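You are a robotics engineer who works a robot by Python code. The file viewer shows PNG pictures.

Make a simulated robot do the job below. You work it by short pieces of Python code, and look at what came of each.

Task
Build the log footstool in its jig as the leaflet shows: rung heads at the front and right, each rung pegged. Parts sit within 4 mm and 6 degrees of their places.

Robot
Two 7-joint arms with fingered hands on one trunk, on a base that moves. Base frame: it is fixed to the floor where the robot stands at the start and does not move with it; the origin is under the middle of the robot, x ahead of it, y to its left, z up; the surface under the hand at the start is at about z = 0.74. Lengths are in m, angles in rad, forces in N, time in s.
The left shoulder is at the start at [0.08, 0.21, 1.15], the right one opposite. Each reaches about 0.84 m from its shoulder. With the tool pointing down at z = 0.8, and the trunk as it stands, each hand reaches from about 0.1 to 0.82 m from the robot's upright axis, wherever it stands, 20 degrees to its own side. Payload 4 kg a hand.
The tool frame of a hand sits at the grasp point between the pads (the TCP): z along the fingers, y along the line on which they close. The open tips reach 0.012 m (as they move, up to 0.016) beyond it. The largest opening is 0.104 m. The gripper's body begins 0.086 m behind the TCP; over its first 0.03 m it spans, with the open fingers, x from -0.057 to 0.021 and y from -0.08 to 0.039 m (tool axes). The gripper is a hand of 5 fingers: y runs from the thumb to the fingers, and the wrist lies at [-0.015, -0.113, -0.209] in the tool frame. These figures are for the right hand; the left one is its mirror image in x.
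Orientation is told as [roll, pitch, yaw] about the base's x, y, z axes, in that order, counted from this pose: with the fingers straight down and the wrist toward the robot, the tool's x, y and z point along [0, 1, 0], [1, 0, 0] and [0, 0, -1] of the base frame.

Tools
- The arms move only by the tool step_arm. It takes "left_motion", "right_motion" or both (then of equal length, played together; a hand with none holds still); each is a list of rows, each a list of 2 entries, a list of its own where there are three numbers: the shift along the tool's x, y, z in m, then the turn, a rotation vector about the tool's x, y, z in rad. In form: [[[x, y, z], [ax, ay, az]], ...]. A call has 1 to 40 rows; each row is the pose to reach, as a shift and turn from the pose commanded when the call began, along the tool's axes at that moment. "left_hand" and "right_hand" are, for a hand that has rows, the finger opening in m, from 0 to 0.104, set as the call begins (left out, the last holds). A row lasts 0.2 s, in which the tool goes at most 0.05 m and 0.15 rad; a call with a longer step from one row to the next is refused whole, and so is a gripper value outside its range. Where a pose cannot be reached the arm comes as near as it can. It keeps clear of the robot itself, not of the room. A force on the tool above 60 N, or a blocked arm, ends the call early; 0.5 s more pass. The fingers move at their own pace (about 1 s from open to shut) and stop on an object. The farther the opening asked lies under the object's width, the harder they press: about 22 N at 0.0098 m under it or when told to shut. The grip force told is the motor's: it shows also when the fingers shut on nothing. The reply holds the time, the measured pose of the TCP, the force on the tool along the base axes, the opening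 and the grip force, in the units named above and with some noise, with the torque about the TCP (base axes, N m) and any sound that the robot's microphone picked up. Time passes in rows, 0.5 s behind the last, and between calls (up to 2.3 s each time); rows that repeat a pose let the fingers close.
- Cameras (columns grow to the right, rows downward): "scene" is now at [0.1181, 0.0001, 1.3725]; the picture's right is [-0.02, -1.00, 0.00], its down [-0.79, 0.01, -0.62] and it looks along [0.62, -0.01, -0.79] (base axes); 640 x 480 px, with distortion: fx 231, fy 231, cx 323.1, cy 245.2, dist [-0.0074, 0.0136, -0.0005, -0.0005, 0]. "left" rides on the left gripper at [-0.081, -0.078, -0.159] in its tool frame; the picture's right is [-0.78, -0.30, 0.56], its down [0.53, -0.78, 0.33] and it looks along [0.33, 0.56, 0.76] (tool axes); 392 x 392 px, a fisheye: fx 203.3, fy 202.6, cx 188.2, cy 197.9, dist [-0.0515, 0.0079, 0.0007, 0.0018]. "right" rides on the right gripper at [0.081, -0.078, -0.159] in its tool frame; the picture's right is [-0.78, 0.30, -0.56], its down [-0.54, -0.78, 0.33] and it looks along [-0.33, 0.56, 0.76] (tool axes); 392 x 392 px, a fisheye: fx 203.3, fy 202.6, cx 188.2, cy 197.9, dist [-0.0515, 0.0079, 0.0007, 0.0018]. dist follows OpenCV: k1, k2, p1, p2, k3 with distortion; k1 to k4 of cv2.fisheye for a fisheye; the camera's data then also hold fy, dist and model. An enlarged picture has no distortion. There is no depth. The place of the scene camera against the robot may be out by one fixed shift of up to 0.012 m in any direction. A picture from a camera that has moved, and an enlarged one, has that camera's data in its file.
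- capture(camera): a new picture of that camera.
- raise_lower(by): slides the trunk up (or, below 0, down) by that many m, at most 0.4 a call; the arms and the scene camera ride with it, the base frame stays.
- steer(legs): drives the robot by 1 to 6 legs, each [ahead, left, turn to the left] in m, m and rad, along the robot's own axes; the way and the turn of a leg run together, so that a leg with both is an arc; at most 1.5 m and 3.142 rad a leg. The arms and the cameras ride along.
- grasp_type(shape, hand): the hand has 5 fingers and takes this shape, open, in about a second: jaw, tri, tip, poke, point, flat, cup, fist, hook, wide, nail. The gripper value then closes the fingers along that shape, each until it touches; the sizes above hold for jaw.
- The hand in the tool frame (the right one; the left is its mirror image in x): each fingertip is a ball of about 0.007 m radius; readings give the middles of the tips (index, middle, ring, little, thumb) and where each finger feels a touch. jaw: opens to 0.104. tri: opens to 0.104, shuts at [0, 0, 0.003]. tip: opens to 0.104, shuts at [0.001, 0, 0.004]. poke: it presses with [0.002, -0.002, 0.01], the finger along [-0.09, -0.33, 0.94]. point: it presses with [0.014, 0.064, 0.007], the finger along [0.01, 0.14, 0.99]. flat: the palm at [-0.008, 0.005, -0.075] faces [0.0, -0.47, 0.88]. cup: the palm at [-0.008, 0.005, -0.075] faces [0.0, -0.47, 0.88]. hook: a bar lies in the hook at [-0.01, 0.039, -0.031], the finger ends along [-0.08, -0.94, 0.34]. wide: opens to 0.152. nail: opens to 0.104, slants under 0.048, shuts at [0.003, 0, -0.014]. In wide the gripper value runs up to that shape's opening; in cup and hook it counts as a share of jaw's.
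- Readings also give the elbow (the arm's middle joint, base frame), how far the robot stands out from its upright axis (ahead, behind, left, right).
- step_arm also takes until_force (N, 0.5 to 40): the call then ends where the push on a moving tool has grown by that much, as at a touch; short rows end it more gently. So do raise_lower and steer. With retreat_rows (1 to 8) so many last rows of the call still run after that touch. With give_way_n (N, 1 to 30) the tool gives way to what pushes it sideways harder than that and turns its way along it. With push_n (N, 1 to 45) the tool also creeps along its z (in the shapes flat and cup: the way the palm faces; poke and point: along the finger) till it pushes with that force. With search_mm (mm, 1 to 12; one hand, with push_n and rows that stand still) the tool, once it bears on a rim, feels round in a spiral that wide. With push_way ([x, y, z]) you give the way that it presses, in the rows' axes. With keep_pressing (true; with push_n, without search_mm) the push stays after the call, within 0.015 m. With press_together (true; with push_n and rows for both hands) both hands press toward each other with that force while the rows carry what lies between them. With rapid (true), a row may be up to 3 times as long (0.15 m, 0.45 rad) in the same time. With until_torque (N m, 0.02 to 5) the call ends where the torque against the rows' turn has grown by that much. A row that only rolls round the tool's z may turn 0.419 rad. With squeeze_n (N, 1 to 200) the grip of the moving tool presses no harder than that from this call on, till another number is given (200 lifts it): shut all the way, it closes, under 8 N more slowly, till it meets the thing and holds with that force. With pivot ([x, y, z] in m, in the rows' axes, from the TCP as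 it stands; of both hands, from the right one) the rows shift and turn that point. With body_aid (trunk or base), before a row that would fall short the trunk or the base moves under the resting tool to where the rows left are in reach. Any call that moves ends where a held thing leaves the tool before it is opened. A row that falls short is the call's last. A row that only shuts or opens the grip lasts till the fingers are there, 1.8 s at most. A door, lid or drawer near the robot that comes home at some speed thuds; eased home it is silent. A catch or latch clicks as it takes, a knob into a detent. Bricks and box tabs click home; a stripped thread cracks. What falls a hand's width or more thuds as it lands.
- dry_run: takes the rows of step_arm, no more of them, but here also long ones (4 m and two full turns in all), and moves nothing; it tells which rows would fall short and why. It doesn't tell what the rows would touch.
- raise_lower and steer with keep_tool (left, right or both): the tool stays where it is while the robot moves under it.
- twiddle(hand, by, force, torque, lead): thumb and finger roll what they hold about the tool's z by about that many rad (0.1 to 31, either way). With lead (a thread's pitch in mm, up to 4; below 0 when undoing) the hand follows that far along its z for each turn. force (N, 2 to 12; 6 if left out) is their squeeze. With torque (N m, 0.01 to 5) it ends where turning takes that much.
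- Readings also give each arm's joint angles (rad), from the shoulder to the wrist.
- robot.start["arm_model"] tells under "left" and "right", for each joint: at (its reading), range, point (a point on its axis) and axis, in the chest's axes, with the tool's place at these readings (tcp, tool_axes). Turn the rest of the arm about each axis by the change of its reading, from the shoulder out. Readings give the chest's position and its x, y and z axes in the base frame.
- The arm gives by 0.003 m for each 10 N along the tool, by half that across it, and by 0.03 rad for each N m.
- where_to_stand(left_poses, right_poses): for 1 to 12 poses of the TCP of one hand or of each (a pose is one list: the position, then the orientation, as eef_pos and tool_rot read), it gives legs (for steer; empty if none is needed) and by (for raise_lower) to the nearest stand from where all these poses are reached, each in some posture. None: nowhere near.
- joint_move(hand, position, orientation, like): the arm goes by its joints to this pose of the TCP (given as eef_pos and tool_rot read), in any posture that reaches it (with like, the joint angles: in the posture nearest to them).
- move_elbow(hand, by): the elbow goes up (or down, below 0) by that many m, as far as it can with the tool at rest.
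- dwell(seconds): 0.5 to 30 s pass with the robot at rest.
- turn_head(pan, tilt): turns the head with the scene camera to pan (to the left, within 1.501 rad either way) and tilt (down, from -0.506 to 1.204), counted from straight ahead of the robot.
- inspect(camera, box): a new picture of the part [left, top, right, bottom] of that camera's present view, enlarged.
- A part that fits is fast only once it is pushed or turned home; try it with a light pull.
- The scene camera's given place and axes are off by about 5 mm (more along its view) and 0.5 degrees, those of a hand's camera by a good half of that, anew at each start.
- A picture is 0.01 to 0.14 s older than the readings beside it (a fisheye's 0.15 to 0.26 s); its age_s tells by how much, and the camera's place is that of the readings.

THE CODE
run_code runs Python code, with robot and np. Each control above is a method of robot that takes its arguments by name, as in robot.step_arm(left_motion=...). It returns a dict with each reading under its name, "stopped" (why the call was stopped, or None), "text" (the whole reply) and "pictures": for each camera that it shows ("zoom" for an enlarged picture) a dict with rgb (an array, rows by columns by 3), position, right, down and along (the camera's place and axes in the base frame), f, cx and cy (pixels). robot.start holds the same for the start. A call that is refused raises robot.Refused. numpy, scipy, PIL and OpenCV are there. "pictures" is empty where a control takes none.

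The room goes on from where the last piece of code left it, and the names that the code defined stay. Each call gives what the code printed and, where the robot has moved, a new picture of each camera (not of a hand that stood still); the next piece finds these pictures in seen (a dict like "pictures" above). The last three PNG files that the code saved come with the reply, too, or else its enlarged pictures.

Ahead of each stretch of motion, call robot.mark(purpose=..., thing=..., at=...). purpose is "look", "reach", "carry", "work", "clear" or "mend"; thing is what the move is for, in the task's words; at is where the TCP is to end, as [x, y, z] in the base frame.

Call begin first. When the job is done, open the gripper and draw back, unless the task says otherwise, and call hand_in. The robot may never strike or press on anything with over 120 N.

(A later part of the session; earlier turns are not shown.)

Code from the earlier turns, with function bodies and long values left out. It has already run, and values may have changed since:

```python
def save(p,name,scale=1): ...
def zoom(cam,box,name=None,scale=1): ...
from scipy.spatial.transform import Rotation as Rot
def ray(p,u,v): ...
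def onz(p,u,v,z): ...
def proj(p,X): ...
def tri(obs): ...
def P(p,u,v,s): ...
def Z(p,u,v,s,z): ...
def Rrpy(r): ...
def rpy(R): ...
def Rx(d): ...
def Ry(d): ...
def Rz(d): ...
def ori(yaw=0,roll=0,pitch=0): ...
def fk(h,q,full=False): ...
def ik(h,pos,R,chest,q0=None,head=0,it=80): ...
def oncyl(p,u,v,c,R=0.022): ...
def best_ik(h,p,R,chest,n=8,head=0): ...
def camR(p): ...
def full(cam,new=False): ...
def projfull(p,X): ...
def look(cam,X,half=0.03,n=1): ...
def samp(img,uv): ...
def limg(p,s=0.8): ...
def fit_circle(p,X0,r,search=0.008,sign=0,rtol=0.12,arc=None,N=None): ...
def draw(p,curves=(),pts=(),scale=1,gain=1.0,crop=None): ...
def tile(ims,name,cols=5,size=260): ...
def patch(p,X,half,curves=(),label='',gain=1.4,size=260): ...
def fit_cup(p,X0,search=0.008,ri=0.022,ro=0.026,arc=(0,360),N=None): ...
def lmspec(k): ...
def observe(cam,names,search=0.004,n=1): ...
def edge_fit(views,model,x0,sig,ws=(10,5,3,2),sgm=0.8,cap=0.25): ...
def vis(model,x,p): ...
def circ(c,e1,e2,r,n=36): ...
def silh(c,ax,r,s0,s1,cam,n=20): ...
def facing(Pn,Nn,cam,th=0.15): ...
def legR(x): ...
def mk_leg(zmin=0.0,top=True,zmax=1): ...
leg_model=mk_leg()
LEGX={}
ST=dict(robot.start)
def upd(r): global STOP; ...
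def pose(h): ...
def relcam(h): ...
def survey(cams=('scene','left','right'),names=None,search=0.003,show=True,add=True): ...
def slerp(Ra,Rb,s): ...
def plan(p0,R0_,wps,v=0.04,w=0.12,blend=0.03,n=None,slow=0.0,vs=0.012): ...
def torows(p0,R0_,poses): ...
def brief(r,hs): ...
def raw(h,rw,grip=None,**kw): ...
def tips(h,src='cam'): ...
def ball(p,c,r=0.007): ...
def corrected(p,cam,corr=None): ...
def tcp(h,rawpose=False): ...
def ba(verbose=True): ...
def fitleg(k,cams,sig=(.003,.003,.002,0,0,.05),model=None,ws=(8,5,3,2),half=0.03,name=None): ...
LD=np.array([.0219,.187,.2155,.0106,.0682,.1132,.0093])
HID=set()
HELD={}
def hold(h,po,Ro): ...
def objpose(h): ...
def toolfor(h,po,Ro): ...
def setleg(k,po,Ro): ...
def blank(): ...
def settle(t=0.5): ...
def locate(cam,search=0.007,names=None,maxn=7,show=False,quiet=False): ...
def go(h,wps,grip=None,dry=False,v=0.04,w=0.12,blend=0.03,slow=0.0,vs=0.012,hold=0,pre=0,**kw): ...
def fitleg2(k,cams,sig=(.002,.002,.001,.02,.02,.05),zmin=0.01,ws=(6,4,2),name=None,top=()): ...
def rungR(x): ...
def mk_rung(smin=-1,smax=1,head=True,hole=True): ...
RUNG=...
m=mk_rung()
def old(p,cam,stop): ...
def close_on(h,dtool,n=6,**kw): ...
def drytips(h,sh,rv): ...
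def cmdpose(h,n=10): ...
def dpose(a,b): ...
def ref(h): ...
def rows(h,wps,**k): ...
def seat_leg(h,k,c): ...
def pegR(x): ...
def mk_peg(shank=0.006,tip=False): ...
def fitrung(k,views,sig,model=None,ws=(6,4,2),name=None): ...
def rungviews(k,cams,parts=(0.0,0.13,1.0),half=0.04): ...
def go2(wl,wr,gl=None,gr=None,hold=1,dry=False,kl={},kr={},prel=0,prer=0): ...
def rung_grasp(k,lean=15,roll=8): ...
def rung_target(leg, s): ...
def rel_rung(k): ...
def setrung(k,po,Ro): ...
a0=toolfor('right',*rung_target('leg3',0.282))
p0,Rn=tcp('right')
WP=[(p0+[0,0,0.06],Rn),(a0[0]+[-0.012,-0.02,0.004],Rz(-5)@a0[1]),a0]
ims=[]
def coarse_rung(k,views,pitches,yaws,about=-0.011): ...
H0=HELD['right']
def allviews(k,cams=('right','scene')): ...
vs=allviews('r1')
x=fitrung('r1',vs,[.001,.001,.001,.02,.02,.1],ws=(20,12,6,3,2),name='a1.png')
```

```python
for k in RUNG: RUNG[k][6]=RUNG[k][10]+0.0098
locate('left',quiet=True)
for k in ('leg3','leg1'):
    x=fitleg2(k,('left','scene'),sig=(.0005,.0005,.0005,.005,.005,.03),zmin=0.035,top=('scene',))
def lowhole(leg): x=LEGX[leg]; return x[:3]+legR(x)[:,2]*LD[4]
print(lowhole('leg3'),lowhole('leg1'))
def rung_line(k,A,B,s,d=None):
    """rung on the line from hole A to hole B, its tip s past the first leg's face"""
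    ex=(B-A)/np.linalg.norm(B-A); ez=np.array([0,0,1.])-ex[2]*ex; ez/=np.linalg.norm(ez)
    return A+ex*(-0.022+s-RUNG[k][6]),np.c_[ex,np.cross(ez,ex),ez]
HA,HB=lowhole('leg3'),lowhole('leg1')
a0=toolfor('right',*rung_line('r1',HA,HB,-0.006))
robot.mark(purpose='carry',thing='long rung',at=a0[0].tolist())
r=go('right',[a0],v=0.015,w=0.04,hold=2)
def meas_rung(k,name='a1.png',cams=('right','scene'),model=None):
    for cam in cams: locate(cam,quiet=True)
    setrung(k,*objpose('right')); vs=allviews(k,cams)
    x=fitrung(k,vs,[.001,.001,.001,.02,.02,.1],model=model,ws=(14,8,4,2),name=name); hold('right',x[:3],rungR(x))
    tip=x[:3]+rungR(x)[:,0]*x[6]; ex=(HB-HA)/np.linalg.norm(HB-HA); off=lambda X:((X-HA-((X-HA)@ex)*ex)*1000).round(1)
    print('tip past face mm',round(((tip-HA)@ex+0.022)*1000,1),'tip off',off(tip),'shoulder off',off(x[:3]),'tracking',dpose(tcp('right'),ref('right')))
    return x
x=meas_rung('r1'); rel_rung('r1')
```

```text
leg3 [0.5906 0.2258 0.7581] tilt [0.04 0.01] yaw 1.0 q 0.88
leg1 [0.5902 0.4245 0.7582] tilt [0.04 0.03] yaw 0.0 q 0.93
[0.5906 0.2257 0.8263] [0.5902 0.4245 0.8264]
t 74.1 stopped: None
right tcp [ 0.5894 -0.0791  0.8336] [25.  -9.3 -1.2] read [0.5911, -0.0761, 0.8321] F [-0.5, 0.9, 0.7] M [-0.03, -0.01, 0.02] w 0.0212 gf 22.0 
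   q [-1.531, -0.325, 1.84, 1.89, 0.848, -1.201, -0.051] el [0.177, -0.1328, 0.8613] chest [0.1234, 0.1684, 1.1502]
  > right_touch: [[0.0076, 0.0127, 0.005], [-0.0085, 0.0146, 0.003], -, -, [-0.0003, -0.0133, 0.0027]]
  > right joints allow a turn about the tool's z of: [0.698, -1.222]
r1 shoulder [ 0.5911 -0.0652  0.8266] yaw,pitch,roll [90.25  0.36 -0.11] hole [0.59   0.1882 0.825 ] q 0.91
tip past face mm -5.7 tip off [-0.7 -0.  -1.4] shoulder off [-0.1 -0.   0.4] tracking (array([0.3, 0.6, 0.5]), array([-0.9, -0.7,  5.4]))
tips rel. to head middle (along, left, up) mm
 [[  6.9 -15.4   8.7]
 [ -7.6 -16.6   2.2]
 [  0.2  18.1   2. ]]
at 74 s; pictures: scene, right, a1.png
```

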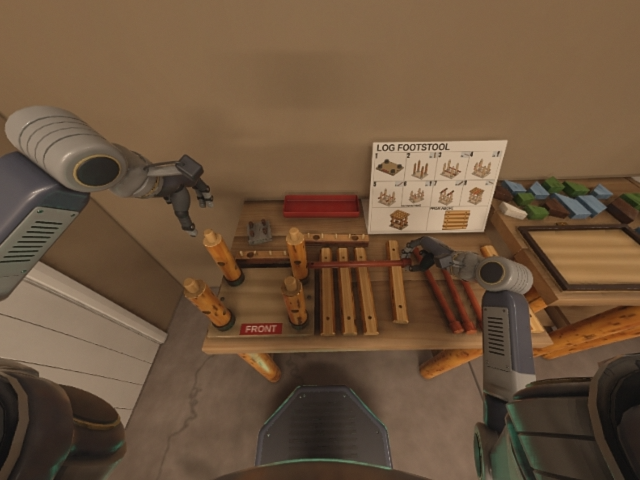

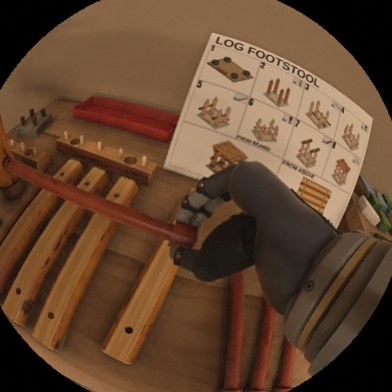

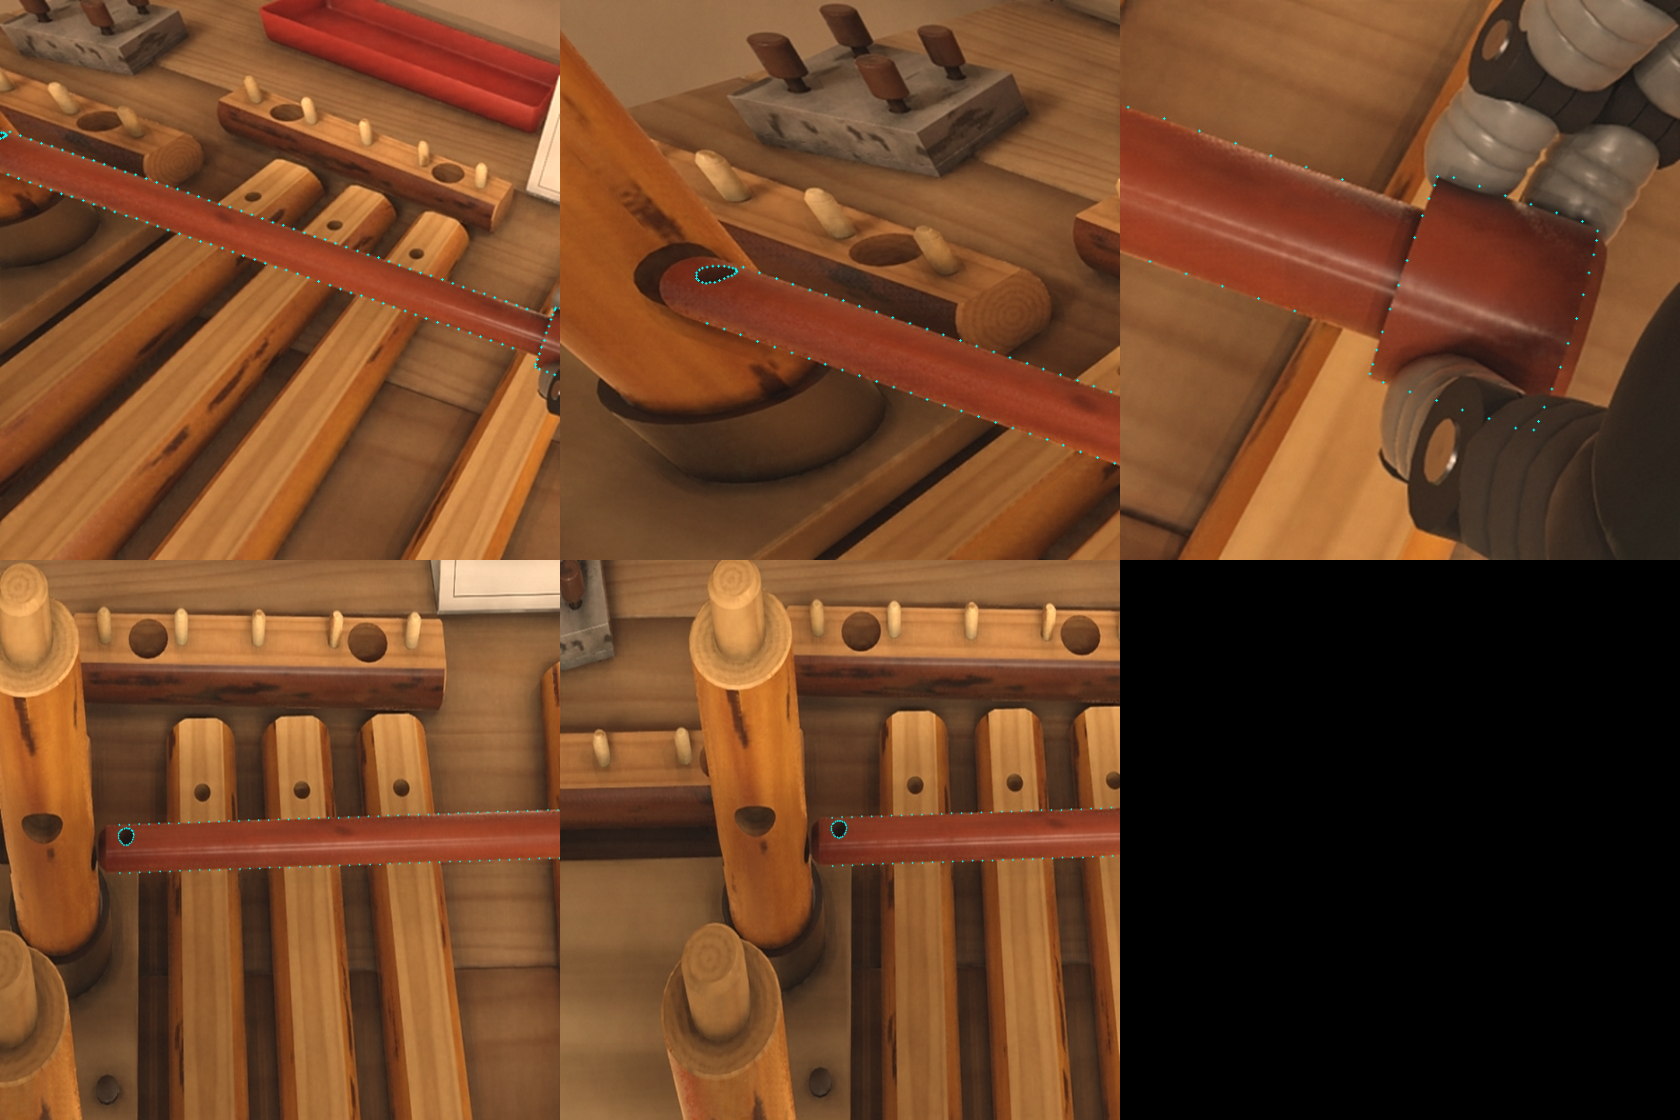

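```python
def refmix(h,a=0.5):
    p,R=tcp(h); p2,R2=ref(h); return p+(p2-p)*a,slerp(R,R2,a)
def push_rung(k,ss,uf=6,dz=0.0,a=0.5,**kw):
    p0,Rn=refmix('right',a); ps=[]
    for s in ss:
        po,Ro=rung_line(k,HA,HB,s); ps.append(toolfor('right',po+[0,0,dz],Ro))
    return raw('right',torows(p0,Rn,ps),until_force=uf,**kw)
robot.mark(purpose='work',thing='long rung',at=toolfor('right',*rung_line('r1',HA,HB,RUNG['r1'][6]))[0].tolist())
ss=[-0.004,-0.001,0.002,0.006,0.012]+list(np.arange(0.022,0.19,0.012))+[0.190,0.192,0.192]
r=push_rung('r1',ss)
x=meas_rung('r1',cams=('right','scene','left')); rel_rung('r1')
```

```text
t 82.4 stopped: stopped in row 20 (right hand): the force on the tool changed by as much as was asked; the commanded pose now lies on the row's line, as far along as the tool got
right tcp [0.5867 0.097  0.8276] [25.5 -8.6 -1.7] read [0.589, 0.0981, 0.8251] F [0.8, -0.4, 0.6] M [0.03, 0.01, -0.03] w 0.0207 gf 21.9 
   q [-1.723, 0.019, 1.573, 1.988, 0.225, -1.121, 0.286] el [0.1797, -0.0371, 0.8482] chest [0.1235, 0.1695, 1.1493]
  > right_touch: [[0.0077, 0.0132, 0.0052], [-0.0081, 0.0145, 0.0027], -, -, [-0.0005, -0.0129, 0.0029]]
  > right joints allow a turn about the tool's z of: [3.84, -0.698]
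  > stopped in row 20 (right hand): the force on the tool changed by as much as was asked; the commanded pose now lies on the row's line, as far along as the tool got
r1 shoulder [0.5892 0.1097 0.8182] yaw,pitch,roll [ 87.98   1.81 -25.22] hole [0.5982 0.3628 0.8102] q 0.44
tip past face mm 168.8 tip off [  8.2   0.  -16.5] shoulder off [-1.6  0.  -8.1] tracking (array([ 1.4, -0.6, -0.1]), array([2.1, 3. , 2.3]))
tips rel. to head middle (along, left, up) mm
 [[  7.1 -17.5   1.4]
 [ -8.  -15.8  -4.8]
 [  0.3  15.7   9.6]]
at 83 s; pictures: scene, right, a1.png
```

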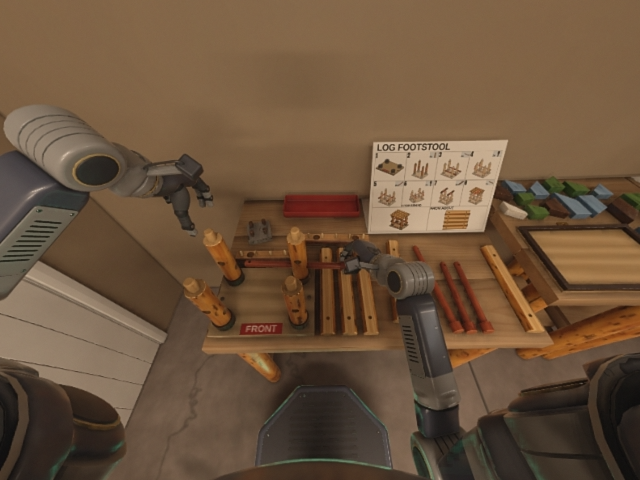

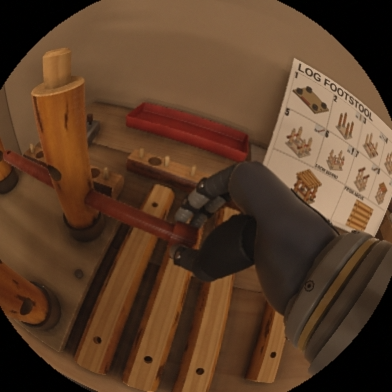

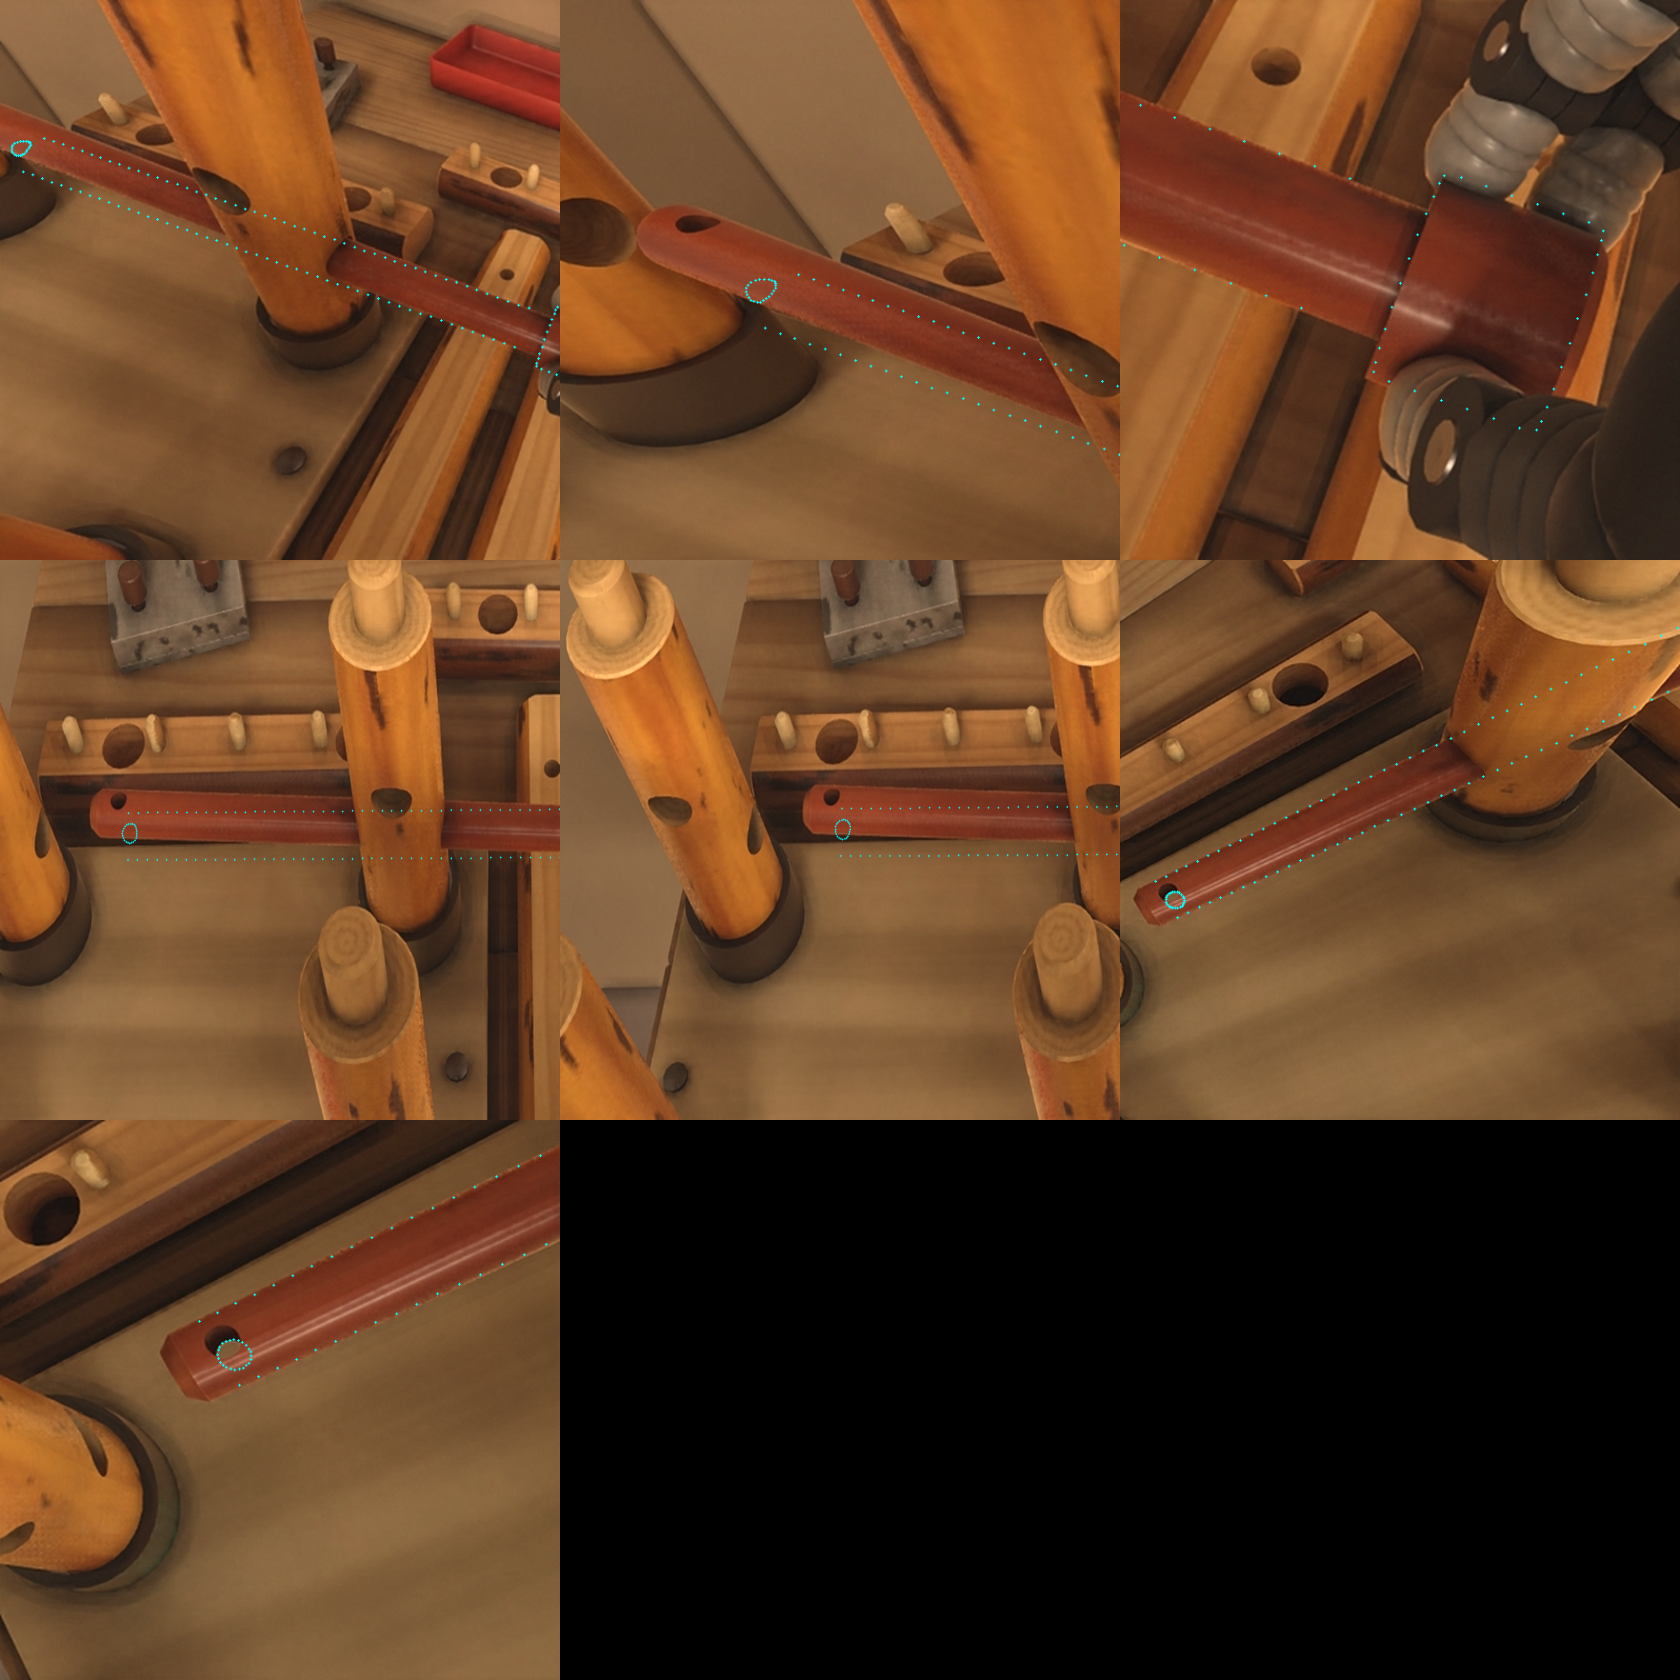

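```python
def mk_rung_occ(legs):
    base=mk_rung()
    def mm(x,cam):
        Pn,T,Wm=base(x,cam); Wm=Wm.copy()
        for k in legs:
            c=LEGX[k][:3]; d=Pn-cam; dxy=d[:,:2]; t=np.clip(((c[:2]-cam[:2])*dxy).sum(1)/(dxy**2).sum(1),0,1)
            for tt in (t,np.clip((c[2]+0.187-cam[2])/d[:,2],0,1)):
                Q=cam+d*tt[:,None]; Wm*=~((np.linalg.norm(Q[:,:2]-c[:2],axis=1)<0.0245)&(Q[:,2]<c[2]+0.189))
        return Pn,T,Wm
    return mm
mo=mk_rung_occ(['leg1','leg2','leg3','leg4'])
locate('right');locate('left');locate('scene',quiet=True)
va=look('left',[.595,.37,.828],0.025);vb=look('scene',[.595,.37,.828],0.025);vc=look('right',[.595,.37,.828],0.025)
def findhole(p,X0):
    c,rr,q,cv_=fit_circle(p,X0,0.0035,0.012,+1); return proj(p,c)[0],q
hs=[findhole(p,[.597,.364,.838]) for p in (va,vb)]; print(hs)
X,e=tri([(p,*h[0]) for p,h in zip((va,vb),hs)]); print(X,e)
ex=(X-[0,0,.0086]-HA);ex/=np.linalg.norm(ex); RUNG['r1'][:6]=np.r_[X-[0,0,.0086]-ex*RUNG['r1'][10],np.arctan2(ex[1],ex[0]),-np.arcsin(ex[2]),0]
vs=allviews('r1',('right','scene','left'))
x=fitrung('r1',vs,[.001,.001,.001,.02,.02,.05],model=mo,ws=(8,4,2),name='a1.png'); hold('right',x[:3],rungR(x))
def rung_report(k):
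    x=RUNG[k];tip=x[:3]+rungR(x)[:,0]*x[6]; ex=(HB-HA)/np.linalg.norm(HB-HA); off=lambda X:((X-HA-((X-HA)@ex)*ex)*1000).round(1)
    print('tip past face mm',round(((tip-HA)@ex+0.022)*1000,1),'tip off',off(tip),'shoulder off',off(x[:3]),'at first hole',off(x[:3]+rungR(x)[:,0]*((HA-x[:3])@ex)),'tracking',dpose(tcp('right'),ref('right')))
rung_report('r1'); rel_rung('r1'); print('in hand change',dpose(HELD['right'],H0))
x=fitleg2('leg3',('right','scene'),sig=(.001,.001,.002,.02,.02,.05),zmin=0.035,top=('scene',))
```

```text
located right ['s2f', 's3f', 's4f', 's1b', 'b2L'] [ 0.9 -0.6 -1.5] [ 0.5 -1.3  1.5] err [0.04 0.02 0.02 0.02 0.01]
    tcp [0.5872 0.0971 0.8254] minus given [ 1.1 -0.3 -1.3] minus read [-1.8 -1.   0.3] rot-read [-0.4 -2.4  0.3]
  located left ['b1L', 'b1R', 'b2L', 's3b', 'b2R'] [ 0.5 -1.9  1.7] [ 1.4  2.9 -1.9] err [0.03 0.02 0.04 0.46 0.47]
    tcp [0.5925 0.4225 1.022 ] minus given [ 0.2 -1.8  1.6] minus read [-0.6 -0.4  0.6] rot-read [-2.8  2.2  1.5]
[(array([190.9592, 168.1946]), 0.5833333333333334), (array([329.4406, 225.364 ]), 1.0)]
[0.5928 0.3622 0.8425] [0.0001, 0.0001]
r1 shoulder [0.5888 0.1098 0.8197] yaw,pitch,roll [88.89 -2.89 -0.86] hole [0.5938 0.3629 0.8325] q 0.77
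tip past face mm 168.9 tip off [3.6 0.  6.6] shoulder off [-2.  -0.  -6.6] at first hole [ 0.5  0.  -0.8] tracking (array([ 1.4, -0.6, -0.1]), array([2.1, 3. , 2.3]))
tips rel. to head middle (along, left, up) mm
 [[  6.9 -16.3   8.2]
 [ -8.7 -17.    2.9]
 [ -0.   17.5   2.4]]
in hand change (array([ 0.1, -0.2, -0.3]), array([-34.5,  43. ,  10.6]))
leg3 [0.5911 0.2261 0.7574] tilt [0.4  0.17] yaw -1.2 q 0.86
at 83 s; pictures: scene, a1.png
```

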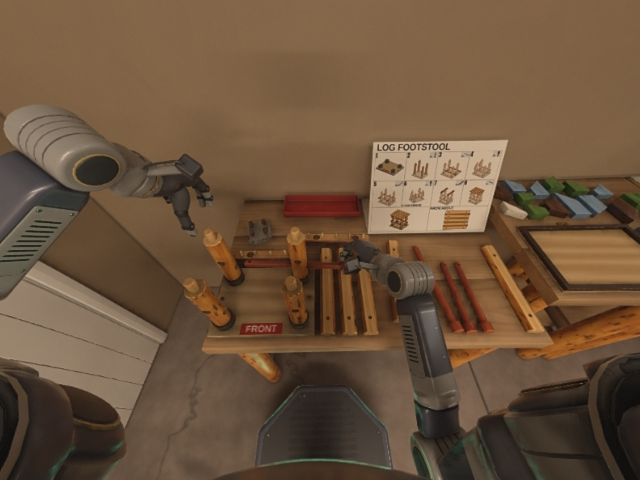

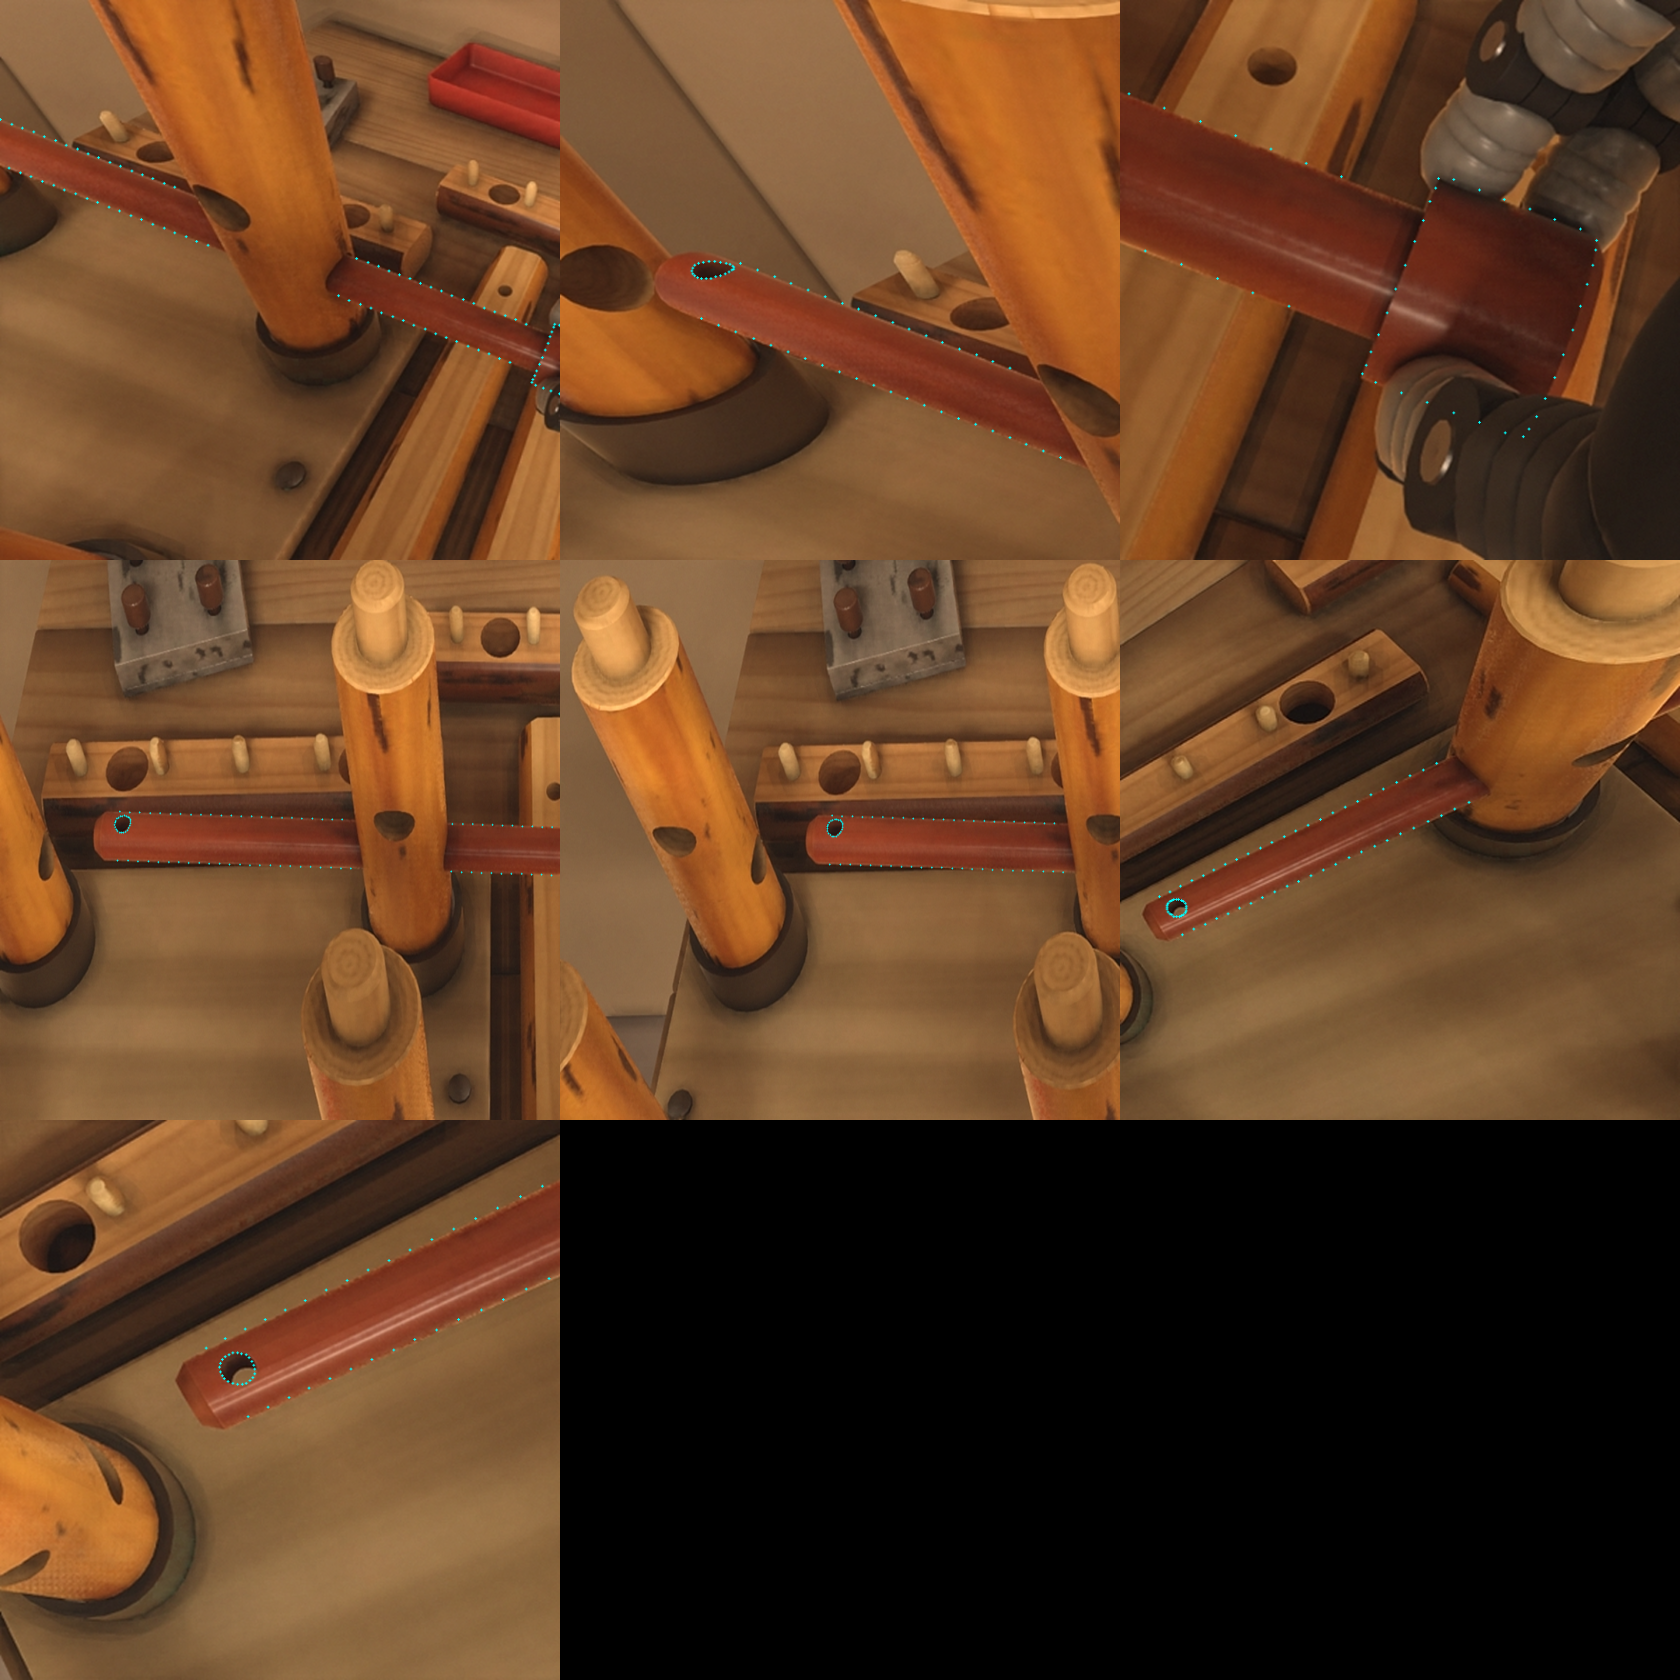

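```python
HELD['right']=(HELD['right'][0],slerp(H0[1],HELD['right'][1],0.5))
def rung_rows(k,ss,dz=0.0,a=0.5,ease=None):
    p0,Rn=refmix('right',a); ps=[]
    for s in ss:
        po,Ro=rung_line(k,HA,HB,s); ps.append(toolfor('right',po+[0,0,dz],Ro))
    if ease:
        po,Ro=objpose('right'); ex=(HB-HA)/np.linalg.norm(HB-HA); s0=(po-HA)@ex+0.022+RUNG[k][6]; b=rung_line(k,HA,HB,s0); pb,Rb=toolfor('right',b[0]+[0,0,dz],b[1])
        for i in range(ease):
            f=1-(i+1)/ease; ps[i]=(ps[i][0]+(p0-pb)*f,slerp(ps[i][1],Rn,f))
    return torows(p0,Rn,ps)
print(robot.dry_run(right_motion=rung_rows('r1',np.arange(0.172,0.27,0.008),ease=3))['text'].split('\n')[0])
rw=rung_rows('r1',[0.171,0.175,0.180,0.185,0.190,0.193,0.193,0.193],dz=-0.0005,ease=4)
r=raw('right',rw,until_force=8)
def meas_rung2(k,cams=('right','scene','left'),name='a1.png',through=True):
    for cam in cams: locate(cam,quiet=True)
    po,Ro=objpose('right')
    if through:
        ex=HA-po; ex/=np.linalg.norm(ex)
        if (HA-po)@Ro[:,0]<0.05: ex=(HB-po)/np.linalg.norm(HB-po)
        RUNG[k][:3]=po; RUNG[k][3:5]=[np.arctan2(ex[1],ex[0]),-np.arcsin(ex[2])]; RUNG[k][5]=Rot.from_matrix(Ro).as_euler('ZYX')[2]
    else: setrung(k,po,Ro)
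    vs=allviews(k,cams); x=fitrung(k,vs,[.001,.001,.001,.02,.02,.05],model=mo,ws=(14,8,4,2))
    if name: tile([draw(p,[vis(mo,x,p)],scale=1.5,gain=1.4) for p in vs],name,4,420)
    rung_report(k); return x
HID|={'s3b','b2R'} if False else set()
x=meas_rung2('r1')
```

```text
every row is in reach
t 84.4 stopped: None
right tcp [0.5899 0.1215 0.8333] [23.9 -8.3 -1. ] read [0.5899, 0.1217, 0.8315] F [-0.9, 0.1, 0.0] M [0.03, -0.03, 0.02] w 0.0207 gf 21.7 
   q [-1.499, 0.185, 1.346, 1.977, 0.087, -1.173, 0.206] el [0.1869, 0.0109, 0.8538] chest [0.1233, 0.1696, 1.1494]
  > right_touch: [[0.0087, 0.0132, 0.0044], [-0.0081, 0.0138, 0.0032], -, -, [0.0003, -0.012, 0.0033]]
  > right joints allow a turn about the tool's z of: [3.665, -3.84]
r1 shoulder [0.5912 0.1333 0.826 ] yaw,pitch,roll [89.45  0.56  0.11] hole [0.5936 0.3867 0.8235] q 0.81
tip past face mm 192.7 tip off [ 3.5  0.  -3. ] shoulder off [ 0.4  0.  -0.3] at first hole [ 1.5  0.  -1.2] tracking (array([-0.6, -0.6, -0.1]), array([ 0.6,  3.9, -0.9]))
at 84 s; pictures: scene, right, a1.png
```

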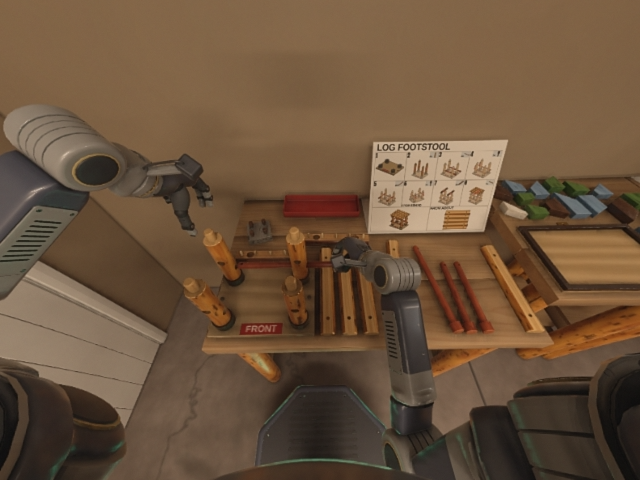

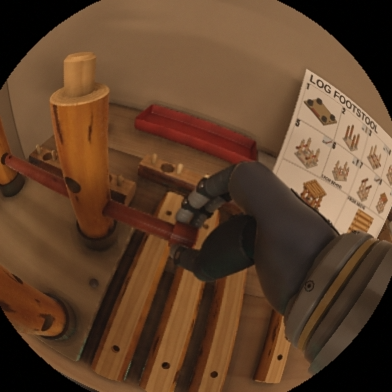

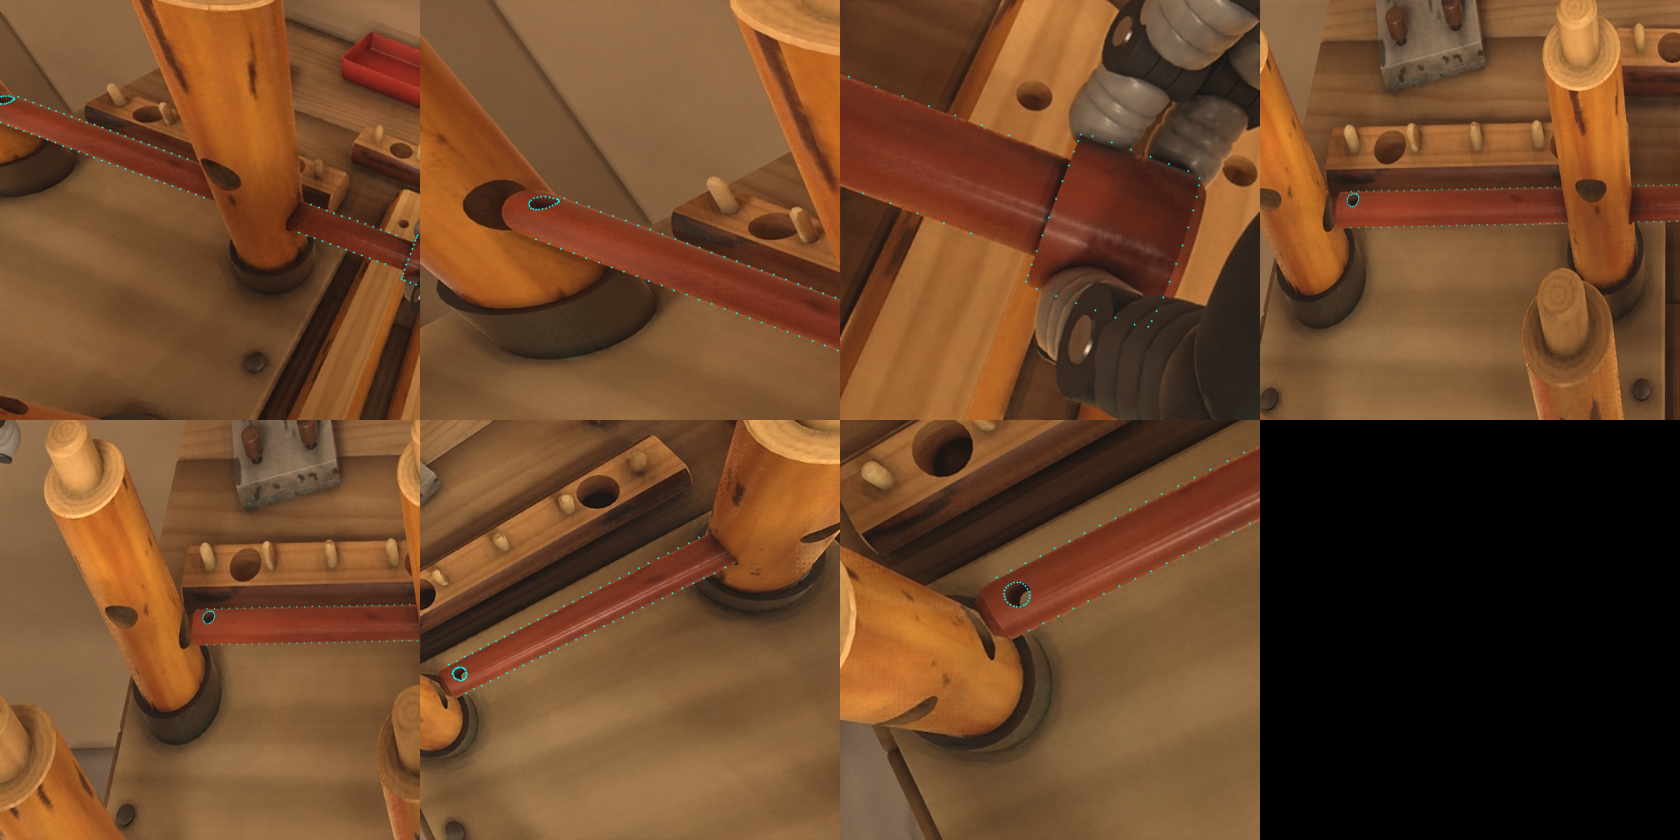

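```python
def tip_vs_hole(k,leg,cams,name='a1.png',h=None):
    x=RUNG[k]; ex=rungR(x)[:,0]; tip=x[:3]+ex*x[6]; h=LD[4] if h is None else h
    vs=[v for v in [look(c_,tip+ex*0.004,0.028,n=2) for c_ in cams] if v is not None]
    base=mk_leg(zmin=h-0.03,zmax=h+0.035,top=False)
    def lm(y,cam):
        Pn,T,Wm=base(y,cam); d=Pn-cam; d/=np.linalg.norm(d,axis=1)[:,None]; S=x[:3]+np.outer(np.linspace(x[6]-0.1,x[6]-0.005,40),ex)
        dist=np.linalg.norm(np.cross(S[None]-cam,d[:,None]),axis=2).min(1)
        return Pn,T,Wm*(dist>0.0095)
    y,q=edge_fit(vs,lm,LEGX[leg],[.0015,.0015,.0015,0,0,.01]+[0]*7,ws=(8,4,2))
    mm=mk_rung(smin=x[6]-0.045,head=False)
    x2,q2=edge_fit(vs,mm,x,[.002,.002,.002,0,0,.05]+[0]*6,ws=(6,4,2))
    Rl=legR(y); H=y[:3]+Rl[:,2]*h; ax=Rl[:,1] if h==LD[4] else Rl[:,0]; E=H-0.021*ax; tip=x2[:3]+ex*x2[6]
    print('hole moved',((y-LEGX[leg])[:3]*1000).round(1),'yaw',np.degrees(y[5]).round(1),q,'tip moved',((x2-x)[:3]*1000).round(1),'roll',np.degrees(x2[5]).round(1),q2,'TIP-HOLE mm',((tip-E)*1000).round(1))
    if name: tile([draw(p,[vis(mm,x2,p),vis(lm,y,p)],scale=2,gain=1.4) for p in vs],name,3,600)
    return tip-E
d=tip_vs_hole('r1','leg1',('right','scene','left'))
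d2=tip_vs_hole('r1','leg1',('right','left'),None)
d3=tip_vs_hole('r1','leg1',('scene','left'),None)
```

```text
hole moved [-0.1 -0.1  0. ] yaw 0.3 0.88 tip moved [-0.4 -0.5  0.3] roll 0.2 0.78 TIP-HOLE mm [ 3.1 -7.5 -2.7]
hole moved [-0.1 -0.2  0.1] yaw 0.3 0.88 tip moved [-0.6 -0.6  0.4] roll 1.4 0.79 TIP-HOLE mm [ 2.9 -7.5 -2.7]
hole moved [-0.2 -0.2  0.7] yaw -0.4 0.93 tip moved [-0.8 -0.6  1.2] roll 1.4 0.86 TIP-HOLE mm [ 3.  -7.4 -2.5]
at 84 s; pictures: a1.png
```

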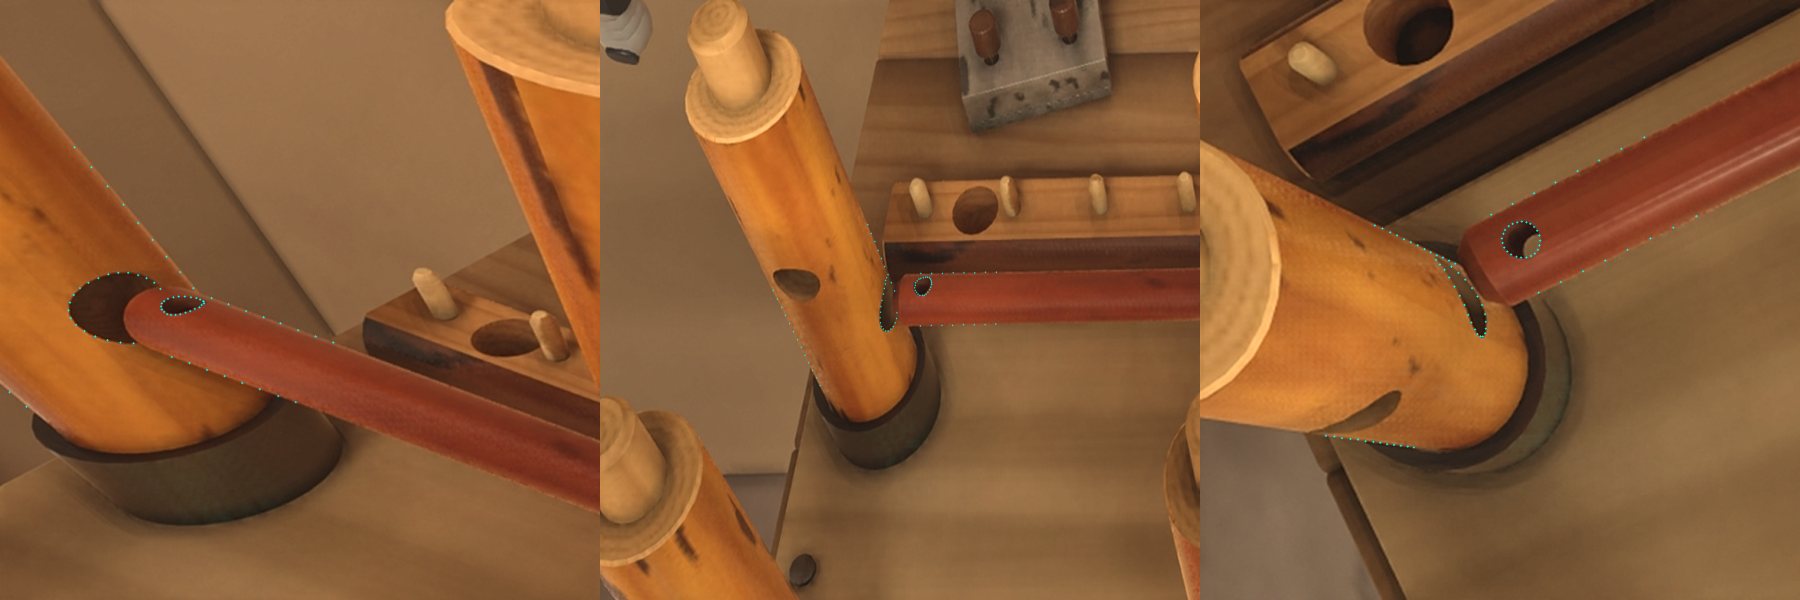

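```python
def steer_in(k,d,adv,uf=7,ease=2,a=0.5,fade=None):
    """turn the held rung about the first hole so that its tip moves by -d (sideways part), and advance by the list adv"""
    x=RUNG[k]; ex=(HB-HA)/np.linalg.norm(HB-HA); piv=x[:3]+rungR(x)[:,0]*((HA-x[:3])@ex); Lt=x[6]-(HA-x[:3])@ex
    dd=-(d-(d@ex)*ex); rv=np.cross(ex,dd)/Lt; p,R=tcp('right'); p0,Rn=refmix('right',a); ps=[]
    for i,s in enumerate(adv):
        f=min((i+1)/ease,1); Q=Rot.from_rotvec(rv*f).as_matrix(); pp=piv+Q@(p-piv)+ex*s
        if fade is not None and s>fade[0]:   # the head ends on the line of the holes
            sh=piv+Q@(x[:3]-piv); e=sh-HA-((sh-HA)@ex)*ex+[0,0,0.0004]; pp=pp-e*min((s-fade[0])/(fade[1]-fade[0]),1)
        ps.append((pp,Q@R))
    return raw('right',torows(p0,Rn,ps),until_force=uf)
rem=(HA-RUNG['r1'][:3])[1]-0.022; print('left to go',rem)
adv=[0.001,0.002,0.004,0.007,0.011,0.016,0.024,0.034,0.044,0.054,rem-0.007,rem-0.003,rem,rem+0.001,rem+0.001]
r=steer_in('r1',np.array([.003,0,-.0026]),adv,fade=(0.016,0.05))
x=meas_rung2('r1',cams=('right','scene','left'))
```

```text
left to go 0.07040675985097625
t 88.5 stopped: None
right tcp [0.5879 0.1921 0.833 ] [24.8 -8.3 -0.1] read [0.5896, 0.1928, 0.8307] F [0.5, -0.3, 1.1] M [-0.02, -0.02, 0.0] w 0.0206 gf 22.0 
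   q [-1.559, 0.326, 1.26, 1.887, -0.106, -1.108, 0.29] el [0.1829, 0.049, 0.8662] chest [0.1232, 0.1696, 1.1494]
  > right_touch: [[0.0073, 0.0122, 0.0054], [-0.0099, 0.0141, 0.0036], -, -, [0.0002, -0.0128, 0.0022]]
  > right joints allow a turn about the tool's z of: [3.491, -3.84]
r1 shoulder [0.5901 0.2033 0.8257] yaw,pitch,roll [89.78  0.12  0.95] hole [0.5911 0.4567 0.8251] q 0.85
tip past face mm 262.8 tip off [ 1.   0.  -1.3] shoulder off [-0.6 -0.  -0.6] at first hole [-0.4 -0.  -0.7] tracking (array([-0. , -0.3, -0.4]), array([-0.2,  1.4, -4.7]))
at 89 s; pictures: scene, right, a1.png
```

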